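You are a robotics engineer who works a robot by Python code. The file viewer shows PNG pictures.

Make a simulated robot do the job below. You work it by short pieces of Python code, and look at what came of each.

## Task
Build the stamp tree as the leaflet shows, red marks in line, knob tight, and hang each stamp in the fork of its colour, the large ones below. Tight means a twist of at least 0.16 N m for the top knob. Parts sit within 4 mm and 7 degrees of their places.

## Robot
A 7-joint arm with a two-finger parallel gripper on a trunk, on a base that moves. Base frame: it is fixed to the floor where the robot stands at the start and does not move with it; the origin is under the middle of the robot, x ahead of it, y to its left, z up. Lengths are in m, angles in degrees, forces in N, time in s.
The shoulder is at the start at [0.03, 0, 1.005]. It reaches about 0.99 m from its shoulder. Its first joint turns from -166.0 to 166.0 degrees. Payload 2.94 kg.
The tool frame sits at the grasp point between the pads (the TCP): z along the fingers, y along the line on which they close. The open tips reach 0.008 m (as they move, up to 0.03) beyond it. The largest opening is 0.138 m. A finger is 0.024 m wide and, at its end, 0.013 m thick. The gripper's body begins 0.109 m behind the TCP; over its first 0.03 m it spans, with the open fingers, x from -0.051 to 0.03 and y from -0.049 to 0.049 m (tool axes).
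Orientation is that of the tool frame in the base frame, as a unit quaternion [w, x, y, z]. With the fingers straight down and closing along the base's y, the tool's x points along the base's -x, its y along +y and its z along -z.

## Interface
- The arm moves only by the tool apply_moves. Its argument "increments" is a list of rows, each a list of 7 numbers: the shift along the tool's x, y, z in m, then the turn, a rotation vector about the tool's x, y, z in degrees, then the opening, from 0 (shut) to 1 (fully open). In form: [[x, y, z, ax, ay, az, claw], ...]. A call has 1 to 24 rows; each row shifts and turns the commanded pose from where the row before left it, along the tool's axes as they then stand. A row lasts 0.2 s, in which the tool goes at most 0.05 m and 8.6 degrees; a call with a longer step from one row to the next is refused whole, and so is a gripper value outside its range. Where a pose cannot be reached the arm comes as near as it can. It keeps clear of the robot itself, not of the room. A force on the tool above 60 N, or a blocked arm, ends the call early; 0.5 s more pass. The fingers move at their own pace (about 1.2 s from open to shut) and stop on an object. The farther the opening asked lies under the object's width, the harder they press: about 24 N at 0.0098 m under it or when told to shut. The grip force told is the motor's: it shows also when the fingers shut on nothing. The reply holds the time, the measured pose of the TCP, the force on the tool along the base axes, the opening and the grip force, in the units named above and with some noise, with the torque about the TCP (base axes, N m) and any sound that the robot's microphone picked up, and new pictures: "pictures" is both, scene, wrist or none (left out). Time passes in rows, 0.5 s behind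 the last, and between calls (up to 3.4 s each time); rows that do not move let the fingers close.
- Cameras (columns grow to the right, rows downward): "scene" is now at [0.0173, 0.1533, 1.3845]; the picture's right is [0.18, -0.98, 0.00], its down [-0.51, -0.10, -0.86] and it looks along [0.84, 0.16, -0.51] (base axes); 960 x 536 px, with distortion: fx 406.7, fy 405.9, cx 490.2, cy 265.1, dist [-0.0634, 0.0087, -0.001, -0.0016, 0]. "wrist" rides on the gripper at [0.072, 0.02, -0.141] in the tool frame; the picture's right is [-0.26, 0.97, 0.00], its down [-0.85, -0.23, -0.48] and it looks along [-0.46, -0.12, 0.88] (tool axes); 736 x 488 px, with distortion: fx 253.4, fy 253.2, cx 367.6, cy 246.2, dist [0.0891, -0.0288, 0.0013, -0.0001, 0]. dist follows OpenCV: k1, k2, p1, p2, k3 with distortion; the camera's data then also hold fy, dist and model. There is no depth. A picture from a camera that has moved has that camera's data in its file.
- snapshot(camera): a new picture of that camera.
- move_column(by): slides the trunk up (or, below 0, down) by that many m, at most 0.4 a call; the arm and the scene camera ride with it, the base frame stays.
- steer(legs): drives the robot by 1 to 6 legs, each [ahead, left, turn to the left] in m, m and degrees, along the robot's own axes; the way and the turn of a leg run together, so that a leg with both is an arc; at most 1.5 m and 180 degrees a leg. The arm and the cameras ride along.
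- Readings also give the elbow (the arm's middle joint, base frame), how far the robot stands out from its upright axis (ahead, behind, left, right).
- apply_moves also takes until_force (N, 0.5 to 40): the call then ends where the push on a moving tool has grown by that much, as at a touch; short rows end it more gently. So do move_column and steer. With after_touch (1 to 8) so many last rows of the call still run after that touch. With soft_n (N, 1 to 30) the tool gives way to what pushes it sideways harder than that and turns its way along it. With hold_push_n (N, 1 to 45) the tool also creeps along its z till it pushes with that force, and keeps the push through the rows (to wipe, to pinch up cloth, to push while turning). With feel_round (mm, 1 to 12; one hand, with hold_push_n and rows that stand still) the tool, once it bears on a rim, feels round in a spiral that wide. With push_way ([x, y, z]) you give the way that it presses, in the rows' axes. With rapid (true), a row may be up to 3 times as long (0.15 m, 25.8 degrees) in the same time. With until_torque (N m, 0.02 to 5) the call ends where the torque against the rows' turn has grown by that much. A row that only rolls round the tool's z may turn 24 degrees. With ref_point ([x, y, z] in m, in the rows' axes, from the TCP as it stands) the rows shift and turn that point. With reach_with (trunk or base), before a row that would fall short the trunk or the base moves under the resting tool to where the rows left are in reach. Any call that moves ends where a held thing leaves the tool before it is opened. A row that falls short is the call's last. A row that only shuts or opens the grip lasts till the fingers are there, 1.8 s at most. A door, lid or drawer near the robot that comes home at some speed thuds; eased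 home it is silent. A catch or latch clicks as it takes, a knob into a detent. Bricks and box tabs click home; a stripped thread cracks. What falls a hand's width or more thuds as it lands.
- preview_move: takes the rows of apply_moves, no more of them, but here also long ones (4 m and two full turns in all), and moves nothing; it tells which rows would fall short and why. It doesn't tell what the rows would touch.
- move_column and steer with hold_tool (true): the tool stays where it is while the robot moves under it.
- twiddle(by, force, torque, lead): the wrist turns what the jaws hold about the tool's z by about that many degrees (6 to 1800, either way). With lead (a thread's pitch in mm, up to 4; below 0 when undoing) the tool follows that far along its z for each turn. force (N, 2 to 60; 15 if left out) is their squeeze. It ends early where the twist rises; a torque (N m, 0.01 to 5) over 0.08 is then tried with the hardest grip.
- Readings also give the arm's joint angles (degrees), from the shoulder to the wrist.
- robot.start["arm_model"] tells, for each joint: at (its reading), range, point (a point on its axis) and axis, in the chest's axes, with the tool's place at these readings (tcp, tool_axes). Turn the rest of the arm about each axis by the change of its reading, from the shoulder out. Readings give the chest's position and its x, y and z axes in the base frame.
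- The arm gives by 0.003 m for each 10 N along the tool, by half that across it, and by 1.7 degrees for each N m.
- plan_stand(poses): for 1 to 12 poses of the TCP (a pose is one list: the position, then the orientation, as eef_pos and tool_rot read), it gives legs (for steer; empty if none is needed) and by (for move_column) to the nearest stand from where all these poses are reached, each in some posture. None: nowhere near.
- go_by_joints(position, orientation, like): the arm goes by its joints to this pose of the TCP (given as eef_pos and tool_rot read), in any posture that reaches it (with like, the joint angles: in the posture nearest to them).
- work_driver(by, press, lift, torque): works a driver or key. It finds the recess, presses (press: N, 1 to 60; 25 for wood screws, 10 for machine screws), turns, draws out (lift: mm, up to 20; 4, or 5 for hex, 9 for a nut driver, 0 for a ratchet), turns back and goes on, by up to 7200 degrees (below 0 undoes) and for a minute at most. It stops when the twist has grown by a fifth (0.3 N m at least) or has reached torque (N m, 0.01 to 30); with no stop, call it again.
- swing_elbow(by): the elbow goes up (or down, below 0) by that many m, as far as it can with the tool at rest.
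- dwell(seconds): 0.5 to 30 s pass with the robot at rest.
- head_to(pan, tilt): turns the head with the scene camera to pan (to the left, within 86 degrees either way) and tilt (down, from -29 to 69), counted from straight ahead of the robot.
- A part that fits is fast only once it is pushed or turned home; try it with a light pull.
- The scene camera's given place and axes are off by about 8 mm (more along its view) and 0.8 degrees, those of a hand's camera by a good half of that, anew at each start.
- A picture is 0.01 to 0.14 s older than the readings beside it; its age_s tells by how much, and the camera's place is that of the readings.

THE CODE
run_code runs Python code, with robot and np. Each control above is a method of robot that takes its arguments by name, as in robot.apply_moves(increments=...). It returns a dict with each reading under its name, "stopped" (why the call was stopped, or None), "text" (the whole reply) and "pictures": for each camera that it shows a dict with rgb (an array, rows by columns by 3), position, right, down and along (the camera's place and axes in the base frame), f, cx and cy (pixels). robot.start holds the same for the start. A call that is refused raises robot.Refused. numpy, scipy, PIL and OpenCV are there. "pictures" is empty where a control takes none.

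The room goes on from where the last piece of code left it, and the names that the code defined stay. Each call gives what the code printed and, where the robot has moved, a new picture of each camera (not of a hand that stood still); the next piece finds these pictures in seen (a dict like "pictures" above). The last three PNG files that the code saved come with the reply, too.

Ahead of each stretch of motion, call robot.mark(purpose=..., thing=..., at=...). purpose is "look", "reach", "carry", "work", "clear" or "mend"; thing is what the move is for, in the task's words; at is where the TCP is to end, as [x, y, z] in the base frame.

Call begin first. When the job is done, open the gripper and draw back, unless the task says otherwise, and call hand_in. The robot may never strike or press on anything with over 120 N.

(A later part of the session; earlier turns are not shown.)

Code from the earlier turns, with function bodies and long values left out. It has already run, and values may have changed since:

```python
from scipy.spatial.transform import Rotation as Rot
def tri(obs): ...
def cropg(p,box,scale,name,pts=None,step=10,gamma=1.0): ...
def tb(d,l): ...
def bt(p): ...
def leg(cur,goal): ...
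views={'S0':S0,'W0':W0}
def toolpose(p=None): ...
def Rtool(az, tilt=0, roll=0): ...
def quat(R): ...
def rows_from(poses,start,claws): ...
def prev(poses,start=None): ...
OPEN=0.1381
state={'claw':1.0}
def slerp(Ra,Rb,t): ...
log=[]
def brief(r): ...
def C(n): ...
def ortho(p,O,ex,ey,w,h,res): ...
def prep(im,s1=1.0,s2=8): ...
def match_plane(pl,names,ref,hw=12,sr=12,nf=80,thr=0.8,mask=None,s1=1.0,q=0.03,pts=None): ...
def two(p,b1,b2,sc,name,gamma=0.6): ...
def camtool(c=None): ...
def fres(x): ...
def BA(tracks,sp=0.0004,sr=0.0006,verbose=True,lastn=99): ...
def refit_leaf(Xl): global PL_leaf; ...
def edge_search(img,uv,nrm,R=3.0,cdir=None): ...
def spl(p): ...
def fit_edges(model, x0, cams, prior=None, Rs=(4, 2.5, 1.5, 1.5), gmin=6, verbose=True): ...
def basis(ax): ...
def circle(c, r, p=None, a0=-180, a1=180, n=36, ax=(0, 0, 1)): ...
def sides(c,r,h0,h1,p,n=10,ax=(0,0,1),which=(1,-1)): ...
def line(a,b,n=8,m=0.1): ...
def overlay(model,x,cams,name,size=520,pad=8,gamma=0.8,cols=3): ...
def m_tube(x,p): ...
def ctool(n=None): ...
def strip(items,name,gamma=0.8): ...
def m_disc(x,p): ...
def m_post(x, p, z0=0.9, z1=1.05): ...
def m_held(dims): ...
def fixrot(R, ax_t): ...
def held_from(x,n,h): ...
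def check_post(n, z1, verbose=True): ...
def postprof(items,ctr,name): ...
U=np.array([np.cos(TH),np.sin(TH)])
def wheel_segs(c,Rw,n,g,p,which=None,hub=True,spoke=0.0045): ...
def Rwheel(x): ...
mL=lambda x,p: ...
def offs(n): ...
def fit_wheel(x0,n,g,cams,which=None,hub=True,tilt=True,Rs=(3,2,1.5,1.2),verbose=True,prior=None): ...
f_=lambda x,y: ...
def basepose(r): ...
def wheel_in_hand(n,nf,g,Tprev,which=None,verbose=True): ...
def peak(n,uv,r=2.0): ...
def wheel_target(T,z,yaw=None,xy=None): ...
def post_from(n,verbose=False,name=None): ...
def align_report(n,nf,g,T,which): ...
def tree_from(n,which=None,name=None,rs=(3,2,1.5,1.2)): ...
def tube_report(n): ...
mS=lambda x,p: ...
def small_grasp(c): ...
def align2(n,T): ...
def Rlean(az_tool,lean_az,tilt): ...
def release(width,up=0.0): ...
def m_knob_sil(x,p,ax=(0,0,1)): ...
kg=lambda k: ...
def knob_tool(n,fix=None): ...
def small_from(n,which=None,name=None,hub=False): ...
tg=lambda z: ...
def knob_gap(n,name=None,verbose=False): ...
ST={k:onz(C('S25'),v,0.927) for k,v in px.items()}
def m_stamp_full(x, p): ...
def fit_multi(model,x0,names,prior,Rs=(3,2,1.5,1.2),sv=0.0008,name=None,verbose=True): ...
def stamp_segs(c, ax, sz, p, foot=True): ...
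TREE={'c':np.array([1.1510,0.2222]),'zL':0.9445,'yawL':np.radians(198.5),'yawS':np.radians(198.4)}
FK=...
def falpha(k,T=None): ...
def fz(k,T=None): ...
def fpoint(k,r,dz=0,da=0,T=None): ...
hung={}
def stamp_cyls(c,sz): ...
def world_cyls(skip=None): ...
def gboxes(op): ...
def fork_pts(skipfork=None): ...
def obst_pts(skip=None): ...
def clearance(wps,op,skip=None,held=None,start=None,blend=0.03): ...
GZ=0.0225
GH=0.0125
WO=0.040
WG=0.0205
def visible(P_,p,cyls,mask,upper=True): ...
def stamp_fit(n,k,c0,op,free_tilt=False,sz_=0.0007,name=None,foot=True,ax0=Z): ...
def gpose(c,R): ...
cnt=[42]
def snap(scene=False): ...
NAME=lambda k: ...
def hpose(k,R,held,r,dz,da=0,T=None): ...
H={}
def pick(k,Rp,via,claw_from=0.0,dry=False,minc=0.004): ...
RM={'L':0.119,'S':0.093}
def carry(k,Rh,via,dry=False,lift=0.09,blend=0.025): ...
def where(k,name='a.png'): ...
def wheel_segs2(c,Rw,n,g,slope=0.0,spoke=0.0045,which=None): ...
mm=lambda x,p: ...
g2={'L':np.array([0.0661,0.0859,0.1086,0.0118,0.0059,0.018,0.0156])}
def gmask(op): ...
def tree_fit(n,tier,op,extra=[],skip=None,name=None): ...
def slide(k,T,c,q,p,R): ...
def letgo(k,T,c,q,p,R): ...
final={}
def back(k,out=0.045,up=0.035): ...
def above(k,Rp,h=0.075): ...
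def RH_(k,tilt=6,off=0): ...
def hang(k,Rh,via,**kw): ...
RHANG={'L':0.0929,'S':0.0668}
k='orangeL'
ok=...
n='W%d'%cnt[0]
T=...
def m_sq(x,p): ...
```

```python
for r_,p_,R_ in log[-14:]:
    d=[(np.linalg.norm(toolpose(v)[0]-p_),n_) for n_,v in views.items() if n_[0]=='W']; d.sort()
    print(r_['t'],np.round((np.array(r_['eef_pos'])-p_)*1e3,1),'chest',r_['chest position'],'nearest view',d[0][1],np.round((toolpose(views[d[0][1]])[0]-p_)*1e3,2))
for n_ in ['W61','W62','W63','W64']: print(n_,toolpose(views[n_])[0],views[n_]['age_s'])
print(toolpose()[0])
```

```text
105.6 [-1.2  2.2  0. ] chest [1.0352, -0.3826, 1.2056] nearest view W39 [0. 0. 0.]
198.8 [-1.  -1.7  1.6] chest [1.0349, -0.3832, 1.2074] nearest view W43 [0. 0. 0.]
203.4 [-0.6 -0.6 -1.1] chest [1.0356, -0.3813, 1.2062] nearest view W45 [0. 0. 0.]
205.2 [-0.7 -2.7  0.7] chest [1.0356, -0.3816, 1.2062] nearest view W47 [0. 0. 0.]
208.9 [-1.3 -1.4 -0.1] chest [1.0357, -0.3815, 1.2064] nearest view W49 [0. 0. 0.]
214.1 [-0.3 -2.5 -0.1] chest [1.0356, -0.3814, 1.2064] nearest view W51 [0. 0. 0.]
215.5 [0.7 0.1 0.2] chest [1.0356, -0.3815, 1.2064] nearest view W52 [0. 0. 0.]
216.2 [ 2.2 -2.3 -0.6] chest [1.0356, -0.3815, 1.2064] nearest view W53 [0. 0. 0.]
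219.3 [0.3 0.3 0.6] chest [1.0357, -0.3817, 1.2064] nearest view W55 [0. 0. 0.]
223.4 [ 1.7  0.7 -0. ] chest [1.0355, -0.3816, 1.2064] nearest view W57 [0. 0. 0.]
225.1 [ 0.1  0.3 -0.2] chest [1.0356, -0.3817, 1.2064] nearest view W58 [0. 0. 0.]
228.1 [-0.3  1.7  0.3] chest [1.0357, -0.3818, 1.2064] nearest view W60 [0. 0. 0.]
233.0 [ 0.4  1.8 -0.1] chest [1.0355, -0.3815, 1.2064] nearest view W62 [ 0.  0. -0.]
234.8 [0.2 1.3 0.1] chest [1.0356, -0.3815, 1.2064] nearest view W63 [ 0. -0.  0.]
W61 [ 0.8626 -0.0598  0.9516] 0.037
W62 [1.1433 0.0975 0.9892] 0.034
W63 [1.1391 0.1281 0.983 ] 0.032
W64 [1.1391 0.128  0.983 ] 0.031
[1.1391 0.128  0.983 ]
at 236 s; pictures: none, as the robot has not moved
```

```python
def path(wps,start,v=0.04,w=7.5,blend=0.03,ease=True):
    W=[start]+list(wps)
    def cost(a,b): return max(np.linalg.norm(a[0]-b[0])/v,np.degrees(Rot.from_matrix(a[1].T@b[1]).magnitude())/w,1e-6)
    def lerp(a,b,t): return (a[0]+(b[0]-a[0])*t,slerp(a[1],b[1],t))
    dense=[W[0]];prevpt=W[0]
    for i in range(1,len(W)):
        if i<len(W)-1 and blend>0:
            la=np.linalg.norm(W[i][0]-W[i-1][0]);lb=np.linalg.norm(W[i+1][0]-W[i][0])
            a=lerp(W[i],W[i-1],min(0.45,blend/max(la,1e-6)));b=lerp(W[i],W[i+1],min(0.45,blend/max(lb,1e-6)))
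            dense+=[lerp(prevpt,a,t) for t in np.linspace(0,1,30)[1:]]
            dense+=[lerp(lerp(a,W[i],t),lerp(W[i],b,t),t) for t in np.linspace(0,1,20)[1:]]
            prevpt=b
        else:
            dense+=[lerp(prevpt,W[i],t) for t in np.linspace(0,1,30)[1:]];prevpt=W[i]
    c=np.r_[0,np.cumsum([cost(a,b) for a,b in zip(dense[:-1],dense[1:])])]
    T=c[-1]
    if ease and T>3.5:
        head=[0.35,0.7]; tail=[0.75,0.5,0.3,0.15,0.05]; wt=np.r_[head,np.ones(int(np.ceil(T-sum(head)-sum(tail)))),tail]
    elif ease and T>1.0:
        wt=np.ones(max(int(np.ceil(T+1.0)),2)); wt[0]=0.55; wt[-1]=0.45
    else: wt=np.ones(max(int(np.ceil(T-1e-6)),1))
    out=[]
    for x in np.cumsum(wt)/wt.sum()*T:
        j=min(max(np.searchsorted(c,x)-1,0),len(dense)-2)
        out.append(lerp(dense[j],dense[j+1],min(1,(x-c[j])/(c[j+1]-c[j]))))
    return out
def set_yaw(T,tier):
    d=T['yaw'+tier]-TREE['yaw'+tier]; TREE['yawL']+=d; TREE['yawS']+=d
    for k_ in hung: hung[k_]=fpoint(k_,final[k_][0] if k_ in final else RHANG[k_[-1]])
set_yaw(T,'L'); print(np.degrees([TREE['yawL'],TREE['yawS']]))
_where=where
def where(k,name='a.png'):
    out=_where(k,name)
    if abs(out[0]['yaw'+k[-1]]-TREE['yaw'+k[-1]])>np.radians(0.4): set_yaw(out[0],k[-1]); print('   tree yaw now',np.degrees(TREE['yawL']))
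    return out
k='orangeL';k2='yellowL'; Rp=RH_(k2)
ok=pick(k2,Rp,[back(k),(np.array([0.95,0.06,1.035]),Rtool(105,6)),above(k2,Rp)]); print(ok)
if ok: carry(k2,RH_(k2),[(0.19,0.065,-65),(0.17,0.06,-25),(0.150,0.04,-5),(0.143,0.008,0)],dry=True)
```

```text
[196.643 196.643]
yellowL reach: clear (np.float64(0.0056), 0.0, array([1.154, 0.132, 0.964]), array([-0.008, -0.014,  0.024])) every row is in reach
   stamp seen d mm [-2.1 -0.1  0.8] hand err [ 2.9 -0.5  0.7]
   grip None 0.0257 10.3 [0.3, -0.2, 0.4] [-11.5, 43.5, 3.7, 92.1, -2.3, 38.3, -9.0]
   in hand mm [ 3.1 -0.1 32.9] tilt deg [-0.8 -0.2]
True
yellowL carry: clear hand (np.float64(0.013), 0.99, array([1.21 , 0.132, 0.943]), array([-0.007,  0.012,  0.043])) stamp (np.float64(0.0096), 0.99, array([1.21 , 0.132, 0.943])) every row is in reach
at 241 s; pictures: scene, wrist, a.png, b.png
```

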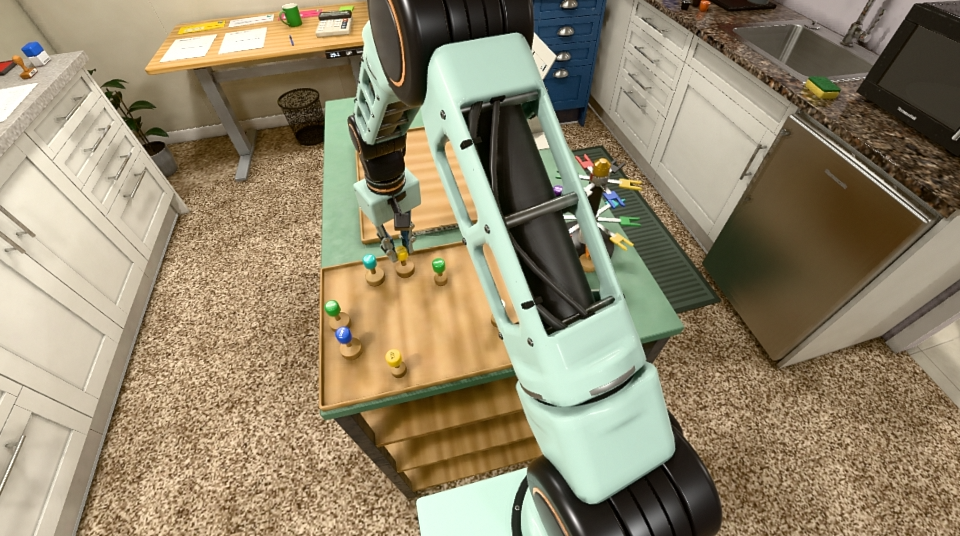

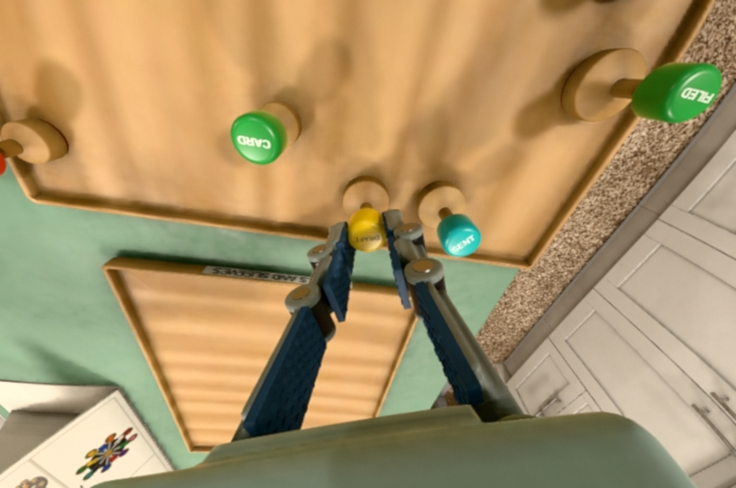

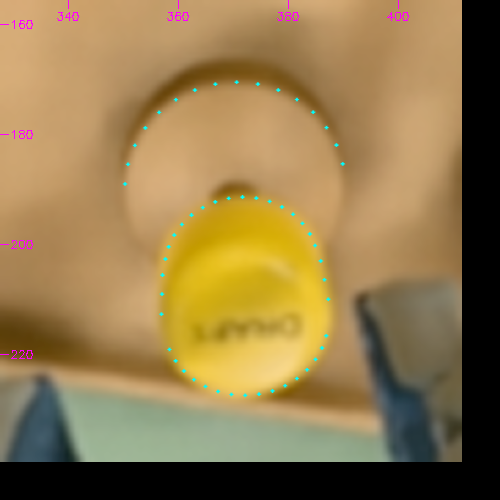

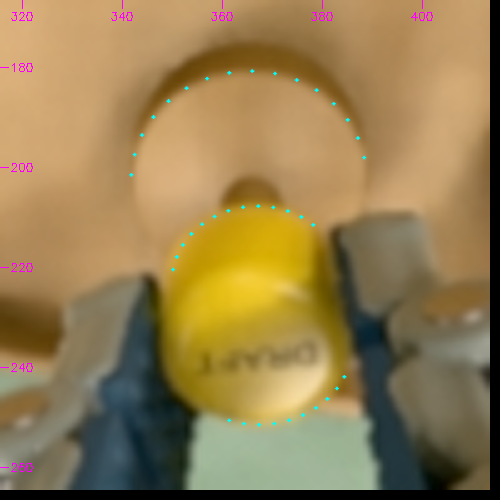

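```python
k='yellowL'; ok=hang(k,RH_(k),[(0.19,0.065,-65),(0.17,0.06,-25),(0.150,0.04,-5),(0.143,0.008,0)])
if ok:
    k2='greenL'; Rp=RH_(k2)
    ok=pick(k2,Rp,[back(k),(np.array([1.12,0.03,1.035]),Rtool(140,6)),above(k2,Rp)])
print(ok)
```

```text
yellowL carry: clear hand (np.float64(0.013), 0.99, array([1.21 , 0.132, 0.943]), array([-0.007,  0.012,  0.043])) stamp (np.float64(0.0096), 0.99, array([1.21 , 0.132, 0.943])) every row is in reach
    None [1.0, 0.4, -1.6] 0.0257 [37.3, 35.6, -2.0, 98.9, 9.4, 43.2, -70.3] hand err [-0.6  0.1  1.5]
   tree seen: d mm [ 1.  -3.5 -0.3] dyaw -0.28 pts 116
   stamp r,t,dz mm: seen [115.6   1.9   9. ] by grip [115.2   1.5   8.8] tilt [ 0.3 -0.2]
   slide None [-0.4, 0.2, 0.4] [0.03, -0.01, -0.01]
   tree seen: d mm [ 2.  -2.3 -0.5] dyaw -0.53 pts 120
   stamp r,t,dz mm: seen [93.7 -0.7  2. ] by grip [93.3 -1.   1.6] tilt [-0.2 -0.3]
   tree yaw now 196.11661082019245
   tree seen: d mm [ 0.8 -3.6 -0.1] dyaw -0.12 pts 99
   let go 0.0396 | hangs at r,t,dz [94.1 -0.6  0.4] tilt [ 0.2 -0.3] []
greenL reach: clear (np.float64(0.0042), 0.0, array([1.219, 0.157, 0.964]), array([-0.007, -0.016,  0.021])) every row is in reach
   stamp seen d mm [-1.3  1.1  0.1] hand err [ 0.9  6.7 -1.5]
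   grip None 0.0257 9.6 [0.1, 0.3, -0.2] [-18.8, 40.4, 15.5, 100.0, -10.8, 36.5, -30.7]
   in hand mm [ 1.6 -0.4 34.8] tilt deg [-0.4 -0.7]
True
at 255 s; pictures: scene, wrist, c.png, a.png, b.png
```

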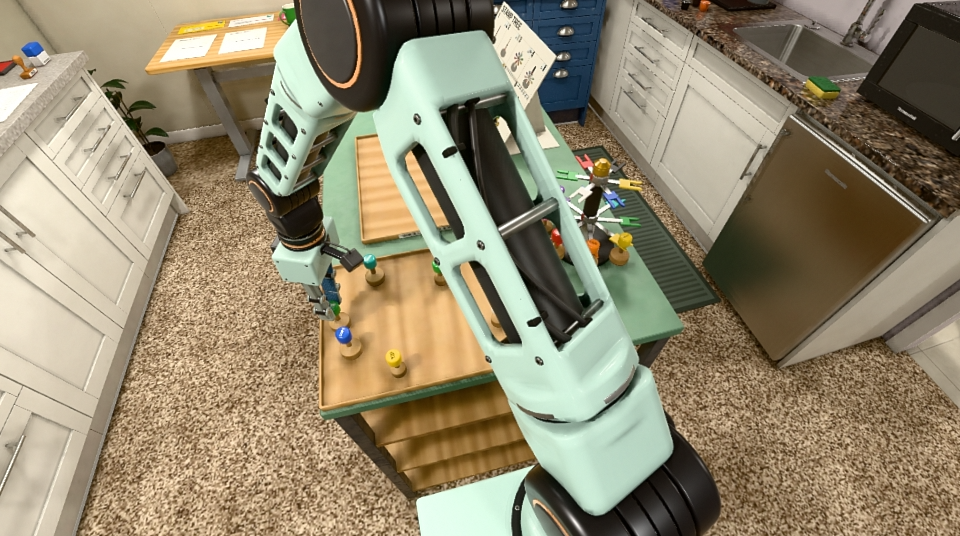

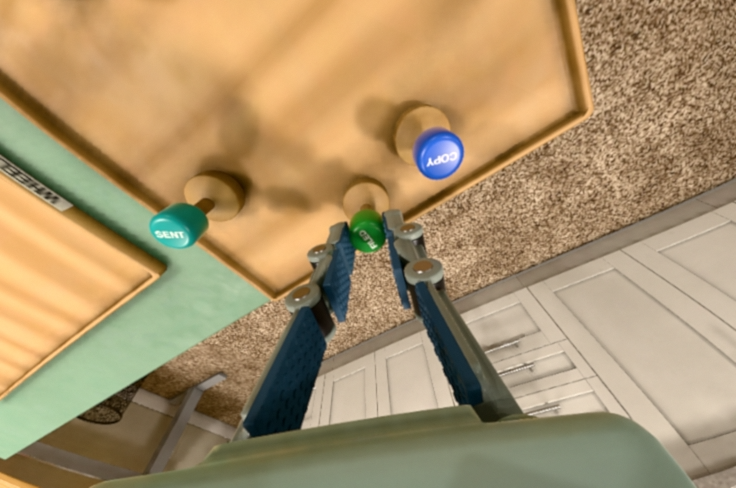

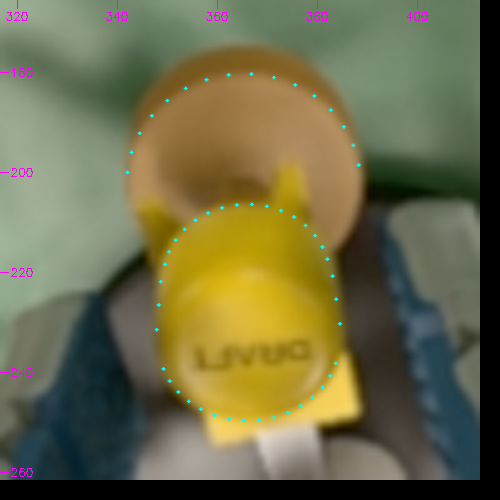

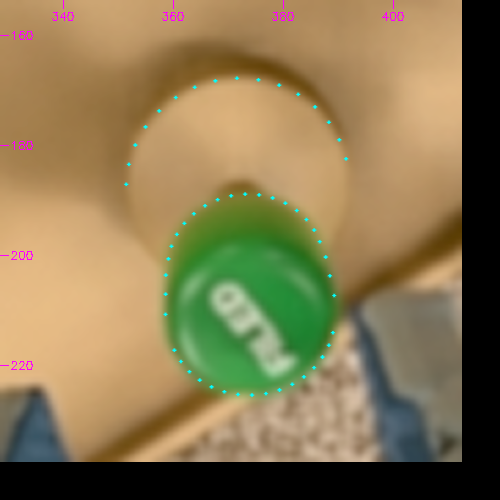

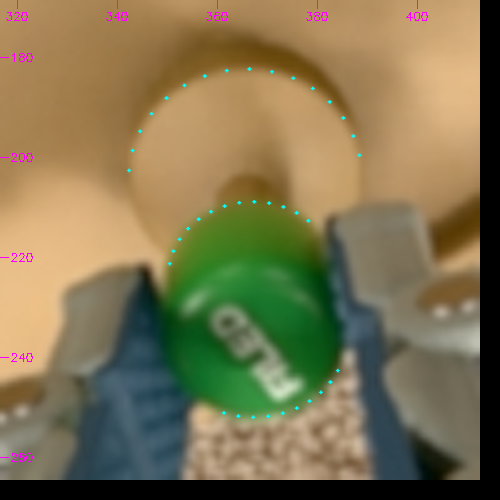

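```python
CMD={}
def cmd_reset(): CMD['p'],CMD['R']=toolpose(); CMD['n']=1
cmd_reset()
def am(rows,**kw):
    r=robot.apply_moves(increments=rows,**kw); p,R=CMD['p'],CMD['R']
    for w_ in rows: p=p+R@np.array(w_[:3]); R=R@Rot.from_rotvec(w_[3:6],degrees=True).as_matrix()
    Rm=toolpose()[1]; pm=np.array(r['eef_pos'])
    if r['stopped']: CMD.update(p=pm,R=slerp(R,Rm,0.25) if Rot.from_matrix(R.T@Rm).magnitude()<0.02 else Rm); return r
    CMD['n']+=1; g_=max(0.25,1/CMD['n']); CMD['res']=((pm-p)*1e3).round(1),Rot.from_matrix(Rm@R.T).as_rotvec(degrees=True).round(2)
    CMD.update(p=p+max(g_,0.5)*(pm-p),R=slerp(R,Rm,g_)); return r
def move(wps,width=None,v=0.04,w=7.5,blend=0.03,ease=True,still=0,claw_from=0.0,quiet=False,**kw):
    start=toolpose(); wps=[(np.array(p,float),R) for p,R in wps]
    if np.linalg.norm(wps[-1][0]-start[0])>0.08: start=(CMD['p'],CMD['R'])
    ps=path(wps,start,v,w,blend,ease)
    c1=state['claw'] if width is None else float(np.clip(width/OPEN,0,1))
    cl=[state['claw'] if (i+1)/len(ps)<=claw_from else c1 for i in range(len(ps))]
    rows=rows_from(ps,start,cl)+[[0.]*6+[c1]]*still; state['claw']=c1
    nch=int(np.ceil(len(rows)/24)); sz=int(np.ceil(len(rows)/nch))
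    for i in range(0,len(rows),sz):
        r=am(rows[i:i+sz],**kw)
        if r['stopped']: break
    p,R=toolpose(); log.append((r,p,R))
    if not quiet: print(len(rows),'rows;',brief(r))
    print('      (%d rows, off command %s)'%(len(rows),CMD.get('res')))
    return r
def pick(k,Rp,via,claw_from=0.0,dry=False,minc=0.003):
    g=gpose(ST[k],Rp); wps=list(via)+[(g[0]+[0,0,0.04],Rp)]
    cl=clearance(wps,max(WO,state['claw']*OPEN)); pv=prev(wps+[g]); print(k,'reach: clear',cl[0],pv)
    if dry or cl[0][0]<minc or 'every row is in reach' not in pv: return False
    robot.mark(purpose='reach',thing=NAME(k),at=[float(v) for v in g[0]])
    r=move(wps,width=WO,claw_from=claw_from,w=8,v=0.045,quiet=True)
    if r['stopped']: print(brief(r)); return False
    n=snap(); x=stamp_fit(n,k,ST[k],WO,name='a.png'); print('   stamp seen d mm',((x[:3]-ST[k])*1e3).round(1),'hand err',((np.array(r['eef_pos'])-wps[-1][0])*1e3).round(1))
    if np.linalg.norm(x[:3]-ST[k])>0.006: return False
    st=toolpose(); g=gpose(x[:3],Rp); ps=path([(g[0]+[0,0,0.02],Rp),g],st,v=0.018,blend=0.005)
    rows=rows_from(ps,st,[WO/OPEN]*len(ps))+[[0.]*6+[WO/OPEN],[0.]*6+[WG/OPEN],[0.]*6+[WG/OPEN]]
    state['claw']=WG/OPEN; r=am(rows); print('   grip',r['stopped'],r['opening'],r['grasp_force'],r['ft_force'],r['joint angles'],CMD.get('res'))
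    n=snap(); p,R=ctool(n); x=stamp_fit(n,k,np.r_[(p+GZ*R[:,2])[:2],ST[k][2]],r['opening'],True,name='b.png')
    ax=np.array([x[3],x[4],1]);ax/=np.linalg.norm(ax); H['c']=R.T@(x[:3]-p); H['ax']=R.T@ax; H['op']=r['opening']
    print('   in hand mm',(H['c']*1e3).round(1),'tilt deg',np.degrees(x[3:]).round(1))
    return (not r['stopped']) and 0.021<r['opening']<0.028 and r['grasp_force']>3
RM['L']=0.123
k='greenL'; ok=hang(k,RH_(k),[(0.20,0.07,-95),(0.18,0.065,-45),(0.165,0.05,-12),(0.147,0.008,0)]); print(ok)
```

```text
greenL carry: clear hand (np.float64(0.0153), 0.99, array([1.259, 0.222, 0.943]), array([-0.012, -0.012,  0.045])) stamp (np.float64(0.011), 0.99, array([1.257, 0.199, 0.943])) every row is in reach
      (27 rows, off command (array([-1.9,  1.2, -0.1]), array([-0.05,  0.  ,  0.07])))
    None [0.1, 0.5, -0.1] 0.0257 [42.6, 51.5, 4.7, 68.9, 2.3, 61.6, -110.3] hand err [-0.1  1.3  0.8]
   tree seen: d mm [ 1.5 -1.2  0.2] dyaw -0.28 pts 102
   stamp r,t,dz mm: seen [121.1   2.9   7.7] by grip [121.2   2.9   7.6] tilt [-0.5 -1.1]
      (7 rows, off command (array([-1.7,  0.5, -0.1]), array([0.  , 0.04, 0.03])))
   slide None [-0.3, 0.9, -0.2] [-0.03, -0.02, -0.01]
   tree seen: d mm [ 1.1 -1.5  0. ] dyaw -0.38 pts 98
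   stamp r,t,dz mm: seen [91.2 -0.6 -0. ] by grip [91.2 -0.8 -0.1] tilt [ 0.1 -0.4]
   tree seen: d mm [ 1.8 -0.8  0.2] dyaw -0.43 pts 74
   let go 0.0398 | hangs at r,t,dz [91.8 -0.4  0.1] tilt [ 0.3 -0.2] []
True
at 264 s; pictures: scene, wrist, a.png, b.png, c.png
```

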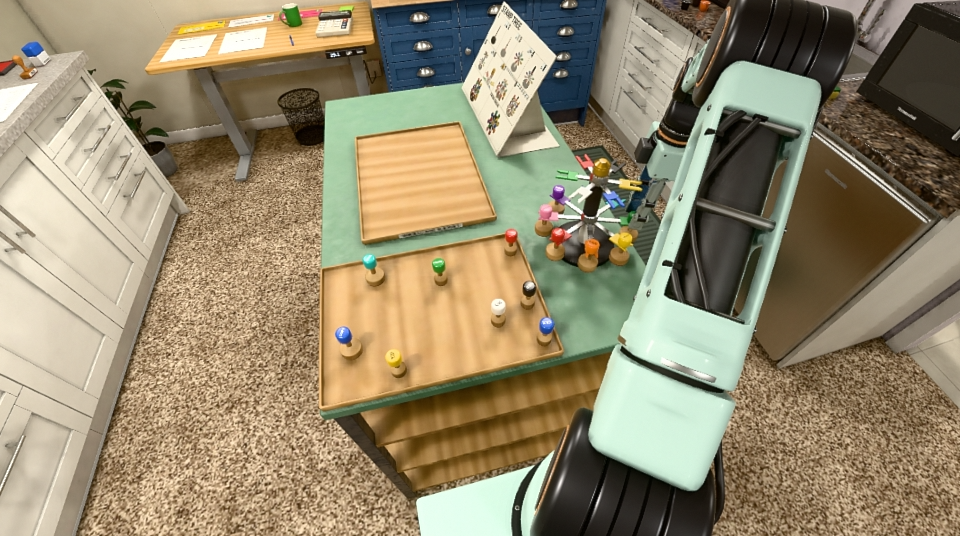

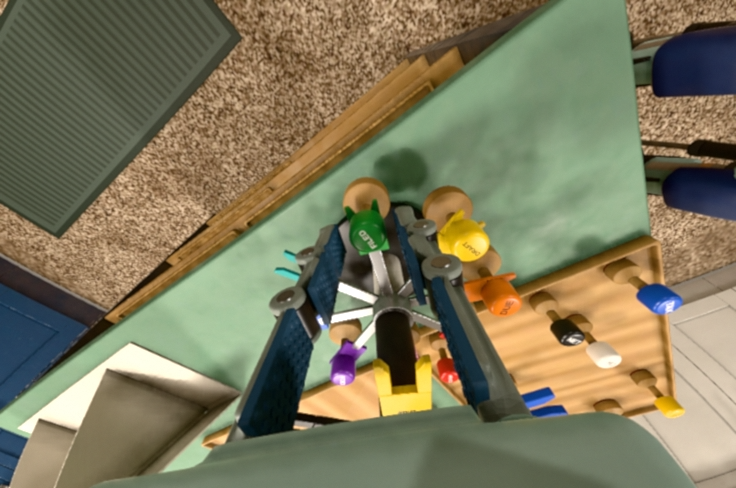

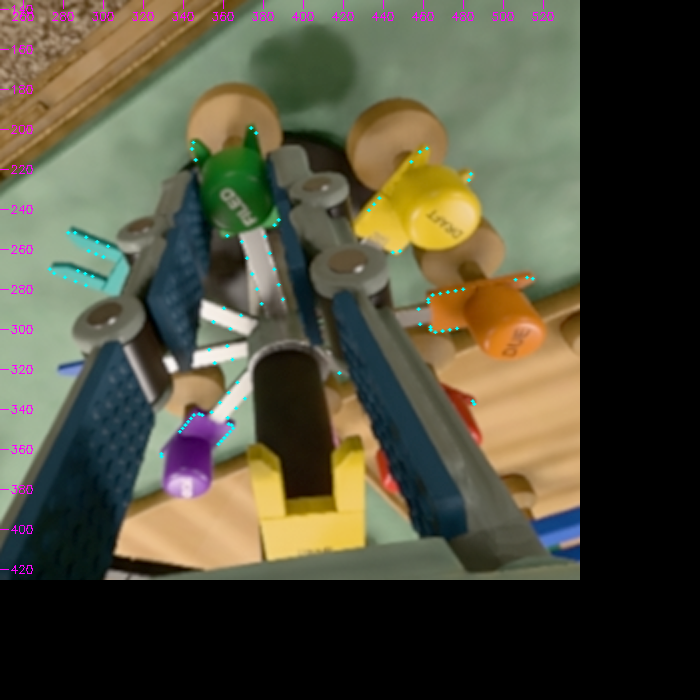

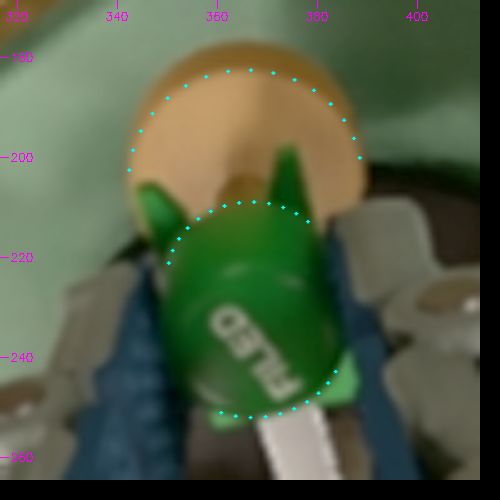

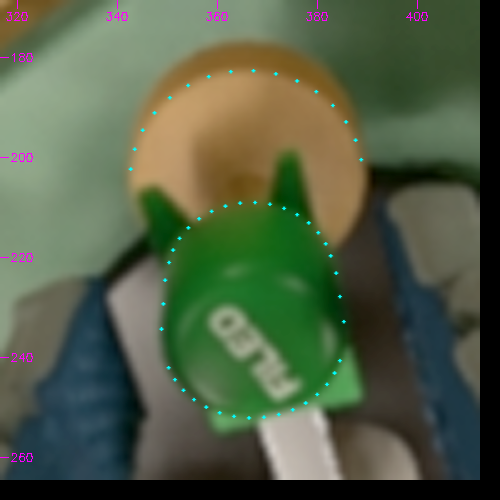

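```python
RHANG={'L':0.0933,'S':0.0672}; TREE['c']=np.array([1.1510,0.2222]); set_yaw({'yawL':np.radians(195.8)},'L')
k='greenL';k2='tealL'; Rp=RH_(k2)
ok=pick(k2,Rp,[back(k),(np.array([1.275,0.08,1.04]),Rtool(178,6)),(np.array([1.12,0.02,1.04]),Rtool(186,6)),above(k2,Rp)]); print(ok)
if ok:
    Rh=RH_(k2); Rb=RH_('blueL',6,-10)
    poses=[hpose(k2,Rh,H['c'],0.15,0.03),hpose('blueL',Rb,H['c'],0.13,0.008)]
    print(robot.plan_stand(poses=[list(map(float,p_))+quat(R_) for p_,R_ in poses])['text'])
```

```text
tealL reach: clear (np.float64(0.0065), 0.0, array([1.24 , 0.224, 0.964]), array([-0.011, -0.014,  0.021])) every row is in reach
      (22 rows, off command (array([ 0.2, -0. , -0.5]), array([ 0.14,  0.09, -0.22])))
   stamp seen d mm [-0.2  0.3 -0.4] hand err [ 0.2 -0.  -0.5]
   grip None 0.0251 10.1 [-0.2, 0.0, 0.0] [-5.4, 51.0, 20.1, 80.3, -11.8, 52.0, -88.5] (array([ 0.2, -1.6, -0.8]), array([-0.32,  0.16,  0.16]))
   in hand mm [ 2.6 -0.4 34.1] tilt deg [ 0.7 -0.9]
True
legs: [[0.225, -0.675, 0.0]]
by: 0.0
at 270 s; pictures: scene, wrist, a.png, b.png
```

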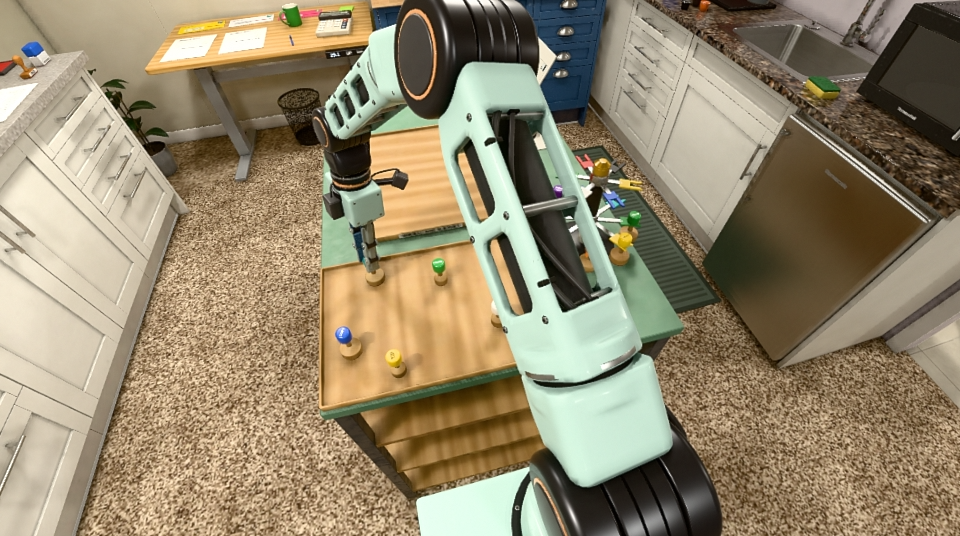

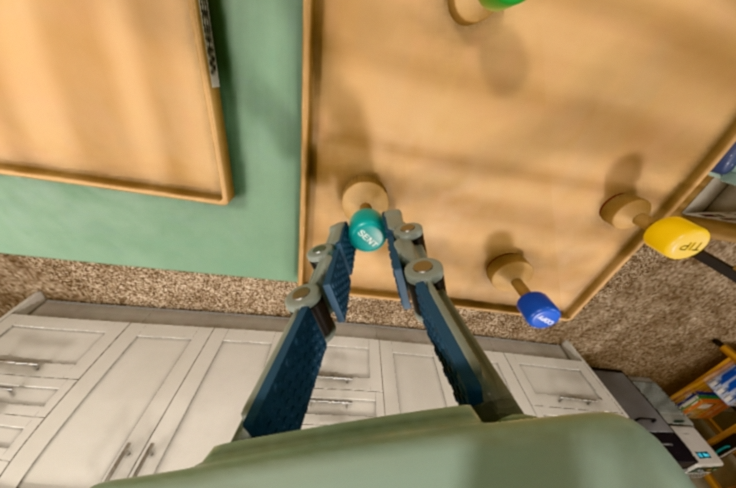

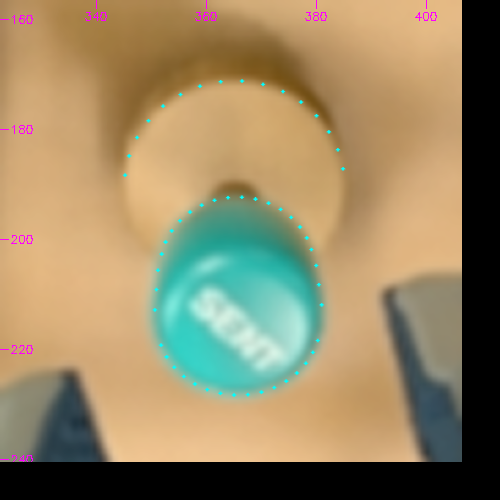

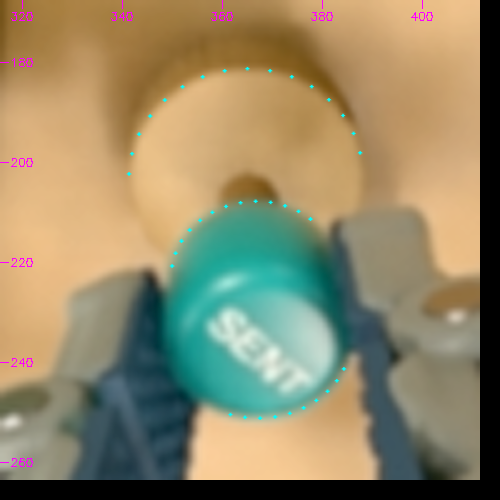

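```python
held=H['c']; p,R=toolpose()
def shifted(wps,D): return [(p_-D,R_) for p_,R_ in wps]
viaT=[(0.20,0.07,-135),(0.185,0.07,-90),(0.175,0.065,-45),(0.160,0.045,-15),(0.145,0.008,-4)]
viaB=[(0.20,0.07,80),(0.165,0.06,48),(0.142,0.03,22),(0.130,0.008,14)]
wT=[hpose('tealL',Rh,held,*v) for v in viaT]+[hpose('tealL',Rh,held,0.121,0.007),hpose('tealL',Rh,held,0.093,0.0)]
for off_ in (-10,-18):
  Rb=RH_('blueL',6,off_); gB=gpose(ST['blueL'],Rb)
  wB=[(gB[0]+[0,0,0.09],Rb),gB,(gB[0]+[0,0,0.09],Rb)]+[hpose('blueL',Rb,held,*v) for v in viaB]+[hpose('blueL',Rb,held,0.121,0.007),hpose('blueL',Rb,held,0.093,0.0)]
  for d in (0.16,0.20,0.24,0.28):
    D=np.r_[d*U,0]
    print(off_,d,'teal:',prev([(p+[0,0,0.09],R)]+shifted(wT,D))[:200],'| blue:',prev([(p+[0,0,0.09],R)]+shifted(wB,D))[:300])
  print(clearance(wB[3:-1],0.025,'blueL',(held,'L'),wB[2],0.025),clearance([wB[-1]],0.04,'blueL',None,wB[-2])[0])
```

```text
-10 0.16 teal: every row is in reach | blue: every row is in reach
-10 0.2 teal: every row is in reach | blue: every row is in reach
-10 0.24 teal: every row is in reach | blue: every row is in reach
-10 0.28 teal: every row is in reach | blue: every row is in reach
[(np.float64(0.0141), 0.99, array([1.175, 0.328, 0.943]), array([-0.007,  0.013,  0.044])), (np.float64(0.0095), 0.98, array([1.152, 0.331, 0.943]))] (np.float64(0.0081), 0.75, array([1.152, 0.331, 0.943]), array([ 0.016, -0.015,  0.035]))
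-18 0.16 teal: every row is in reach | blue: every row is in reach
-18 0.2 teal: every row is in reach | blue: every row is in reach
-18 0.24 teal: every row is in reach | blue: every row is in reach
-18 0.28 teal: every row is in reach | blue: every row is in reach
[(np.float64(0.0139), 0.99, array([1.175, 0.328, 0.943]), array([-0.005,  0.015,  0.044])), (np.float64(0.0095), 0.98, array([1.152, 0.331, 0.943]))] (np.float64(0.0022), 0.75, array([1.2  , 0.289, 1.048]), array([-0.015,  0.045, -0.068]))
at 270 s; pictures: scene, wrist
```

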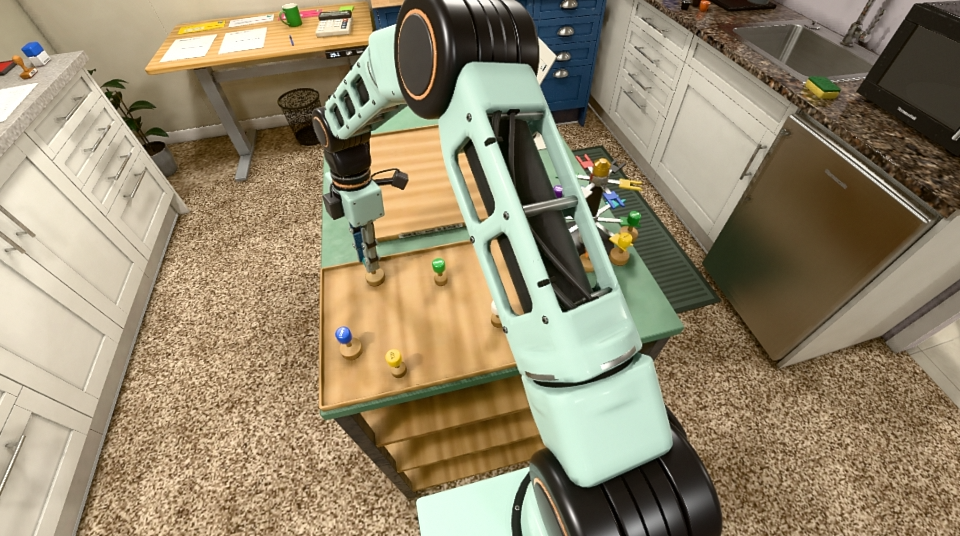

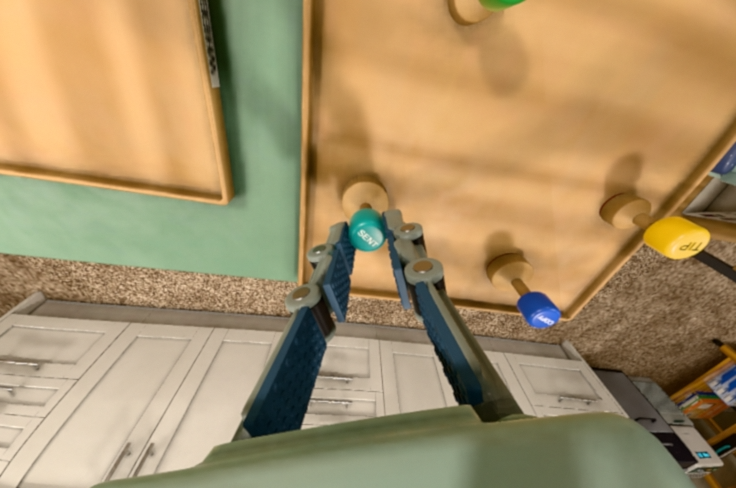

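```python
k='tealL'; p,R=toolpose()
robot.mark(purpose='carry',thing=NAME(k),at=[float(v) for v in wT[-1][0]])
r=move([(p+[0,0,0.095],R)],quiet=True)
cur=basepose(r); L=leg(cur,[*tb(0.545,-0.307),103.8]); print(L)
r=robot.steer(legs=[L]); print(brief(r)); cur=basepose(r); print(cur,bt(cur)); cmd_reset(); CMD['p']=np.array(r['eef_pos'])
RM['L']=0.122
ok=(not r['stopped']) and hang(k,Rh,viaT,lift=0); print(ok)
```

```text
(4 rows, off command (array([ 0.2, -1.3,  1. ]), array([ 0.01, -0.03, -0.08])))
[-0.0018937562638134643, -0.22137849958575676, -0.3168418773702655]
stopped=None pos=[0.9179, 0.1777, 1.042] F=[0.3, -0.3, -0.2] T=[0.0, 0.0, -0.04] open=0.0251 grip=9.2 joints=[-3.9, 42.8, 22.3, 78.6, -9.8, 61.8, -89.1]
[1.2533, -0.3301, np.float64(103.86254462969542)] [ 0.5472 -0.3075]
tealL carry: clear hand (np.float64(0.0145), 0.99, array([1.229, 0.298, 0.943]), array([-0.01 , -0.012,  0.044])) stamp (np.float64(0.0106), 0.99, array([1.229, 0.298, 0.943])) every row is in reach
      (22 rows, off command (array([ 0.3, -1.9,  0.8]), array([ 0.02, -0.02, -0.03])))
    None [0.4, 0.2, 0.2] 0.0251 [24.3, 51.0, 14.4, 71.2, -7.5, 62.6, -125.5] hand err [2.7 0.8 1. ]
   tree seen: d mm [0.3 1.1 0.3] dyaw -0.08 pts 100
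   stamp r,t,dz mm: seen [123.6  -1.7   7.7] by grip [123.8  -1.6   7.6] tilt [ 0.6 -1.4]
      (7 rows, off command (array([ 0.7, -0.2, -0.9]), array([-0.17, -0.16,  0.02])))
   slide None [0.4, -0.2, -0.5] [-0.04, -0.04, -0.01]
   tree seen: d mm [ 2.  -1.9  0.2] dyaw -0.21 pts 99
   stamp r,t,dz mm: seen [93.6  0.1  0. ] by grip [93.8  0.3  0.1] tilt [ 0.5 -1.1]
   tree seen: d mm [ 2.3 -1.9  0.1] dyaw -0.13 pts 74
   let go 0.0395 | hangs at r,t,dz [93.7 -0.1  0.1] tilt [ 0.1 -0.1] []
True
at 282 s; pictures: scene, wrist, a.png, b.png, c.png
```

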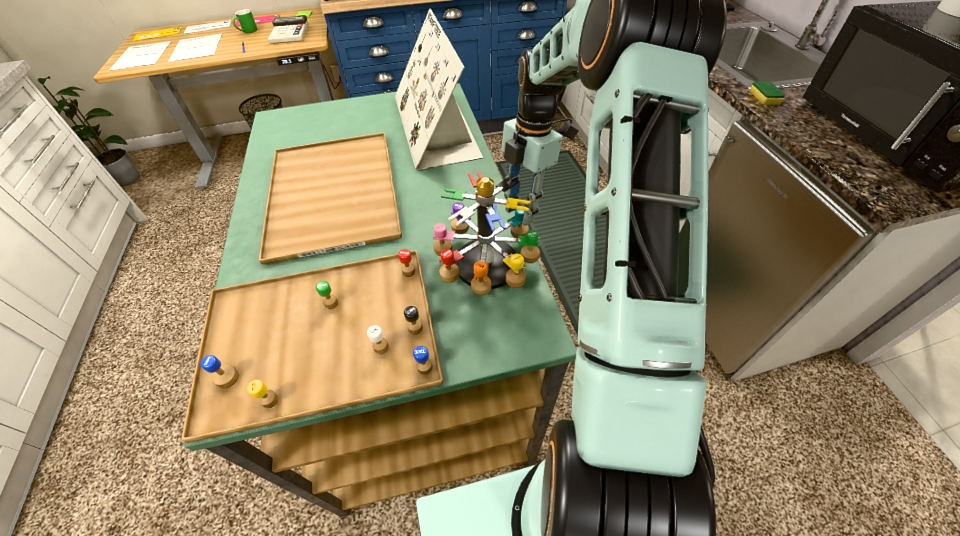

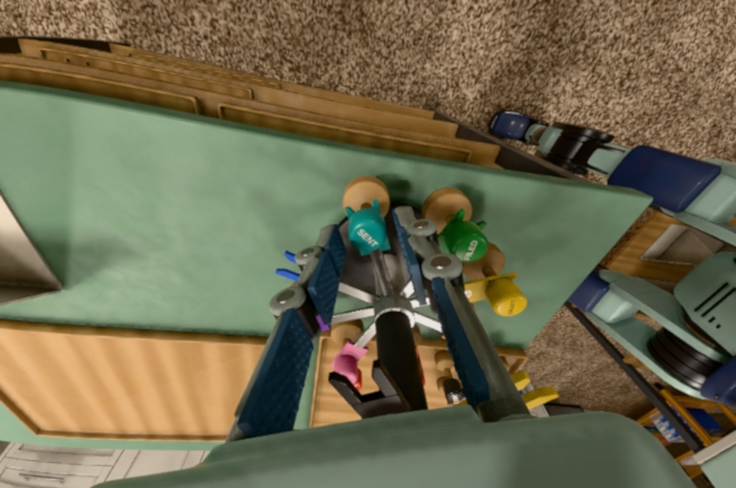

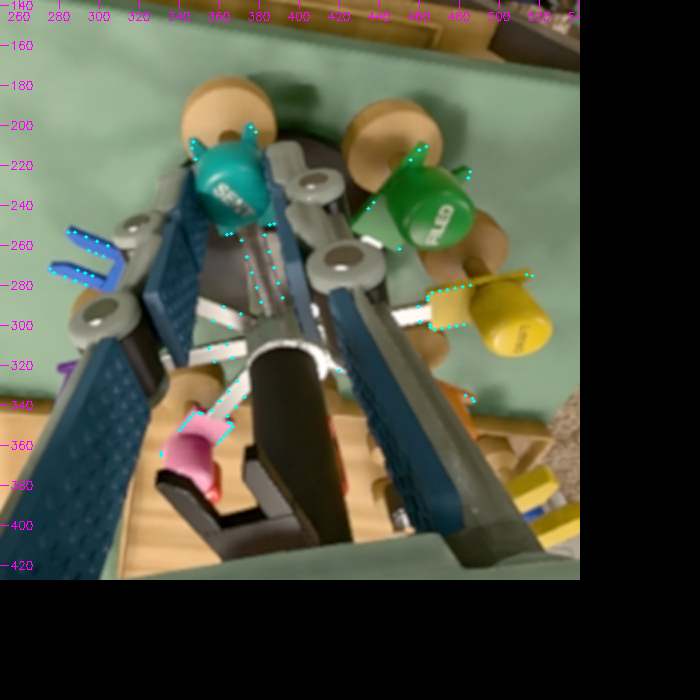

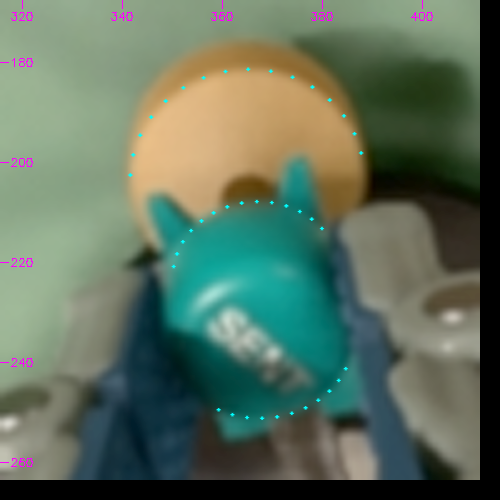

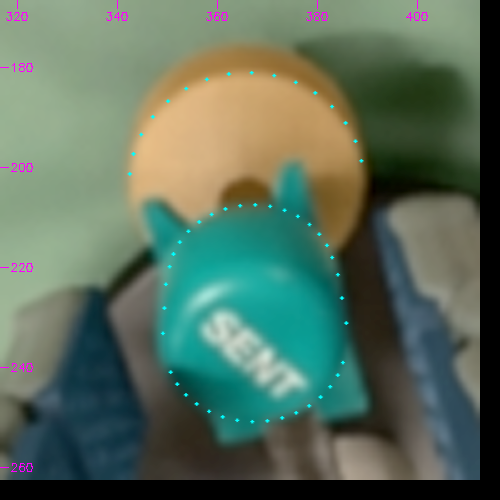

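```python
k='tealL';k2='blueL'; Rp=RH_(k2,6,-5); b_=back(k)
ok=pick(k2,Rp,[b_,(np.r_[b_[0][:2]+[-0.012,-0.012],1.15],b_[1]),(np.array([1.08,0.20,1.16]),Rtool(232,6)),above(k2,Rp)]); print(ok)
if ok: ok=hang(k2,Rp,viaB); print(ok)
```

```text
blueL reach: clear (np.float64(0.0041), 0.0, array([1.216, 0.29 , 0.955]), array([-0.006, -0.016,  0.03 ])) every row is in reach
      (25 rows, off command (array([2.4, 0.1, 5.4]), array([ 0.19,  0.09, -0.15])))
   stamp seen d mm [-0.2  0.9 -0.1] hand err [-0.6 -0.8  2.6]
   grip None 0.0257 10.0 [0.2, 0.1, 0.7] [-35.3, 59.4, 26.9, 65.6, -19.5, 60.9, -94.6] (array([-0. ,  1.4,  1.8]), array([-0.  ,  0.16,  0.04]))
   in hand mm [-1.  -0.3 35.3] tilt deg [-1.9 -0.2]
True
blueL carry: clear hand (np.float64(0.0156), 0.99, array([1.175, 0.328, 0.943]), array([-0.013,  0.013,  0.046])) stamp (np.float64(0.0096), 0.98, array([1.152, 0.331, 0.943])) every row is in reach
      (24 rows, off command (array([ 2.5,  1.8, -2.4]), array([-0.1 ,  0.08,  0.21])))
    None [-0.3, -0.6, -0.9] 0.0257 [16.6, 65.7, 24.3, 44.4, -20.2, 78.7, -154.4] hand err [ 2.6  3.2 -2.8]
   tree seen: d mm [ 0.2  1.7 -0.7] dyaw 0.04 pts 114
   stamp r,t,dz mm: seen [123.8  -2.4   5.4] by grip [123.7  -2.3   4.9] tilt [-1.9 -0.4]
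      (7 rows, off command (array([-0.1, -0.1,  0.2]), array([-0.12,  0.07,  0.13])))
   slide None [-0.3, -0.4, -0.5] [0.0, 0.01, -0.01]
   tree seen: d mm [ 0.9  0.3 -0.1] dyaw -0.14 pts 96
   stamp r,t,dz mm: seen [92.8 -0.1  1.5] by grip [92.8  0.1  1.3] tilt [-1.8 -0.2]
   tree seen: d mm [ 1.   0.2 -0. ] dyaw -0.07 pts 76
   let go 0.0395 | hangs at r,t,dz [94.  -0.7 -0. ] tilt [0.9 0.4] []
True
at 297 s; pictures: scene, wrist, a.png, b.png, c.png
```

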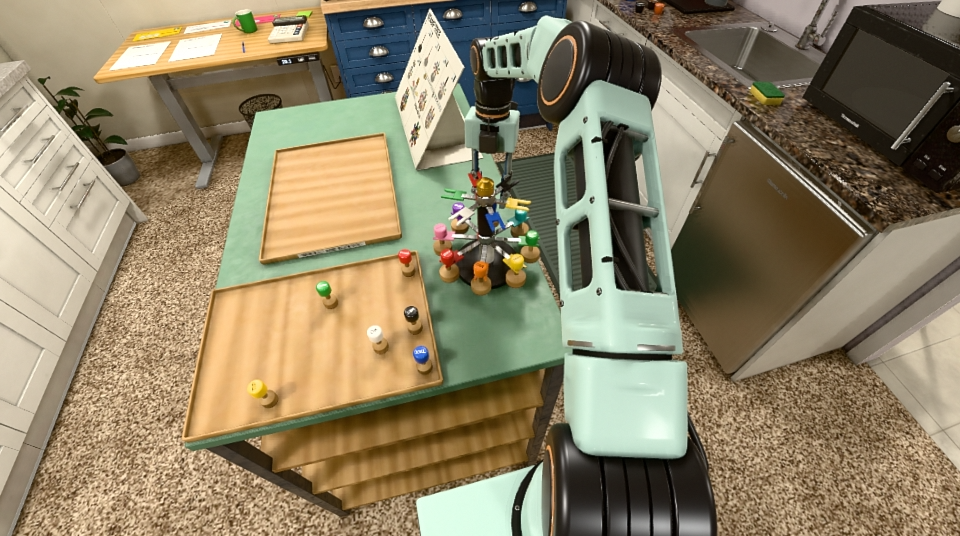

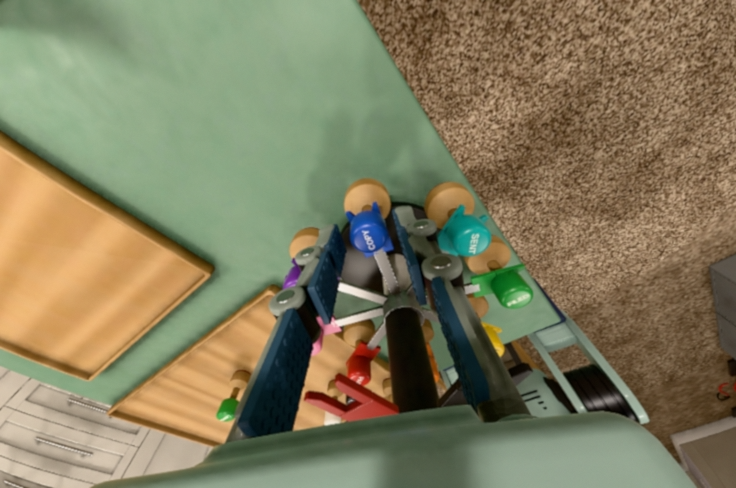

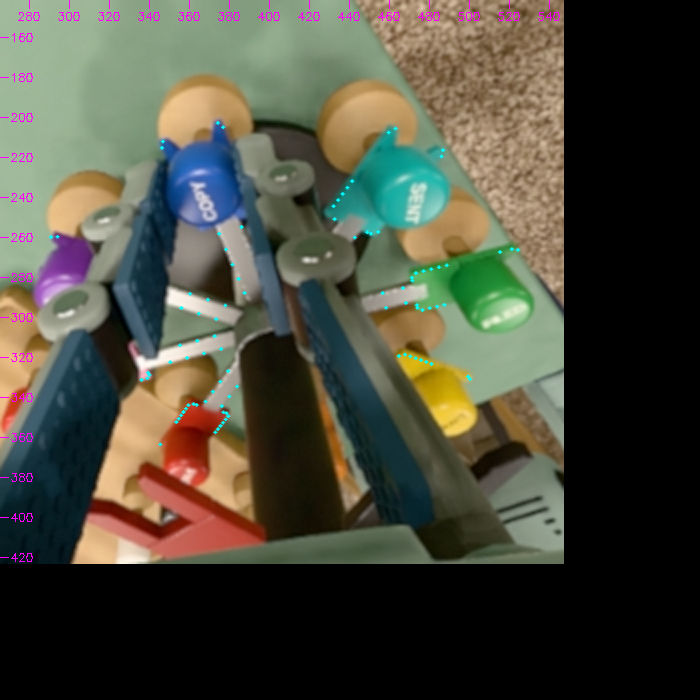

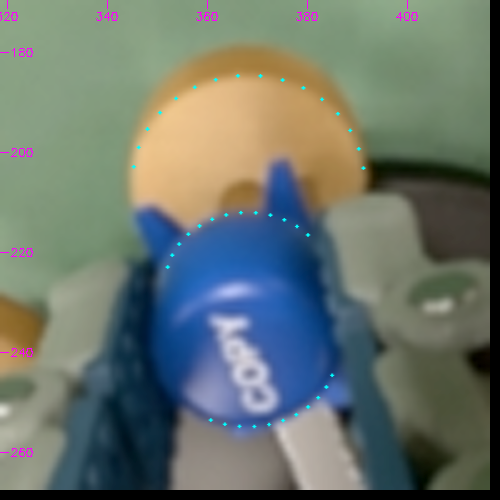

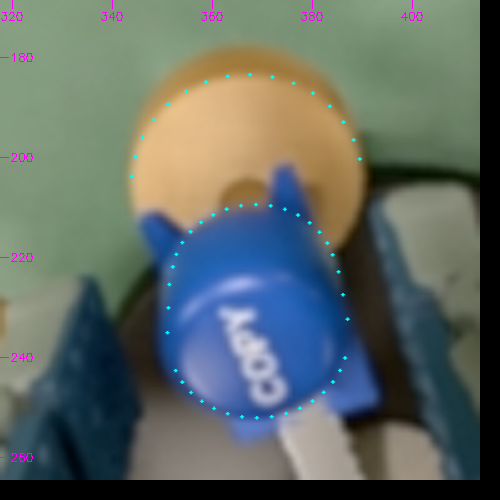

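```python
import inspect
print(ST); print(TREE); print(H); print(hung)
print(toolpose())
```

```text
{'tealL': array([0.695 , 0.1248, 0.9141]), 'yellowL': array([0.7563, 0.1461, 0.9143]), 'purpleL': array([0.8425, 0.1767, 0.9142]), 'greenS': array([0.8344, 0.1172, 0.9081]), 'redS': array([0.9838, 0.1972, 0.9082]), 'redL': array([0.9106, 0.0706, 0.9144]), 'pinkL': array([0.7518, 0.05  , 0.9142]), 'greenL': array([0.6445, 0.0118, 0.9136]), 'blueL': array([ 0.6771, -0.0452,  0.9135]), 'yellowS': array([ 0.7713, -0.0873,  0.9076]), 'orangeL': array([ 0.8619, -0.0563,  0.9137]), 'whiteS': array([0.9502, 0.0143, 0.9091]), 'blackS': array([1.0104, 0.0553, 0.9088]), 'blueS': array([ 1.0369, -0.0273,  0.9078])}
{'c': array([1.151 , 0.2222]), 'zL': 0.9447, 'yawL': np.float64(3.4173546754048973), 'yawS': np.float64(3.4173546754048973)}
{'c': array([-0.001 , -0.0003,  0.0353]), 'ax': array([-0.1168, -0.0336, -0.9926]), 'op': 0.0257}
{'purpleL': array([1.0924, 0.2964, 0.9447]), 'pinkL': array([1.0584, 0.2331, 0.9447]), 'redL': array([1.0759, 0.1629, 0.9447]), 'orangeL': array([1.1403, 0.1313, 0.9447]), 'yellowL': array([1.2093, 0.1483, 0.9447]), 'greenL': array([1.2422, 0.2115, 0.9447]), 'tealL': array([1.2242, 0.28  , 0.9447]), 'blueL': array([1.1619, 0.3149, 0.9447])}
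(array([1.1642, 0.3192, 0.9807]), array([[ 0.1985,  0.9798, -0.0224],
       [ 0.9742, -0.1998, -0.1051],
       [-0.1074, -0.001 , -0.9942]]))
at 297 s; pictures: none, as the robot has not moved
```

```python
print(FK,GH,GZ,WO,WG,OPEN)
from PIL import Image
s=robot.snapshot(camera='scene'); Image.fromarray(s['pictures']['scene']['rgb']).save('s0.png')
s=robot.snapshot(camera='wrist'); Image.fromarray(s['pictures']['wrist']['rgb']).save('w0.png')
```

```text
{'redL': 0, 'orangeL': 1, 'yellowL': 2, 'greenL': 3, 'tealL': 4, 'blueL': 5, 'purpleL': 6, 'pinkL': 7, 'whiteS': 0, 'blueS': 1, 'yellowS': 2, 'blackS': 3, 'redS': 4, 'greenS': 5} 0.0125 0.0225 0.04 0.0205 0.1381
at 297 s; pictures: s0.png, w0.png
```

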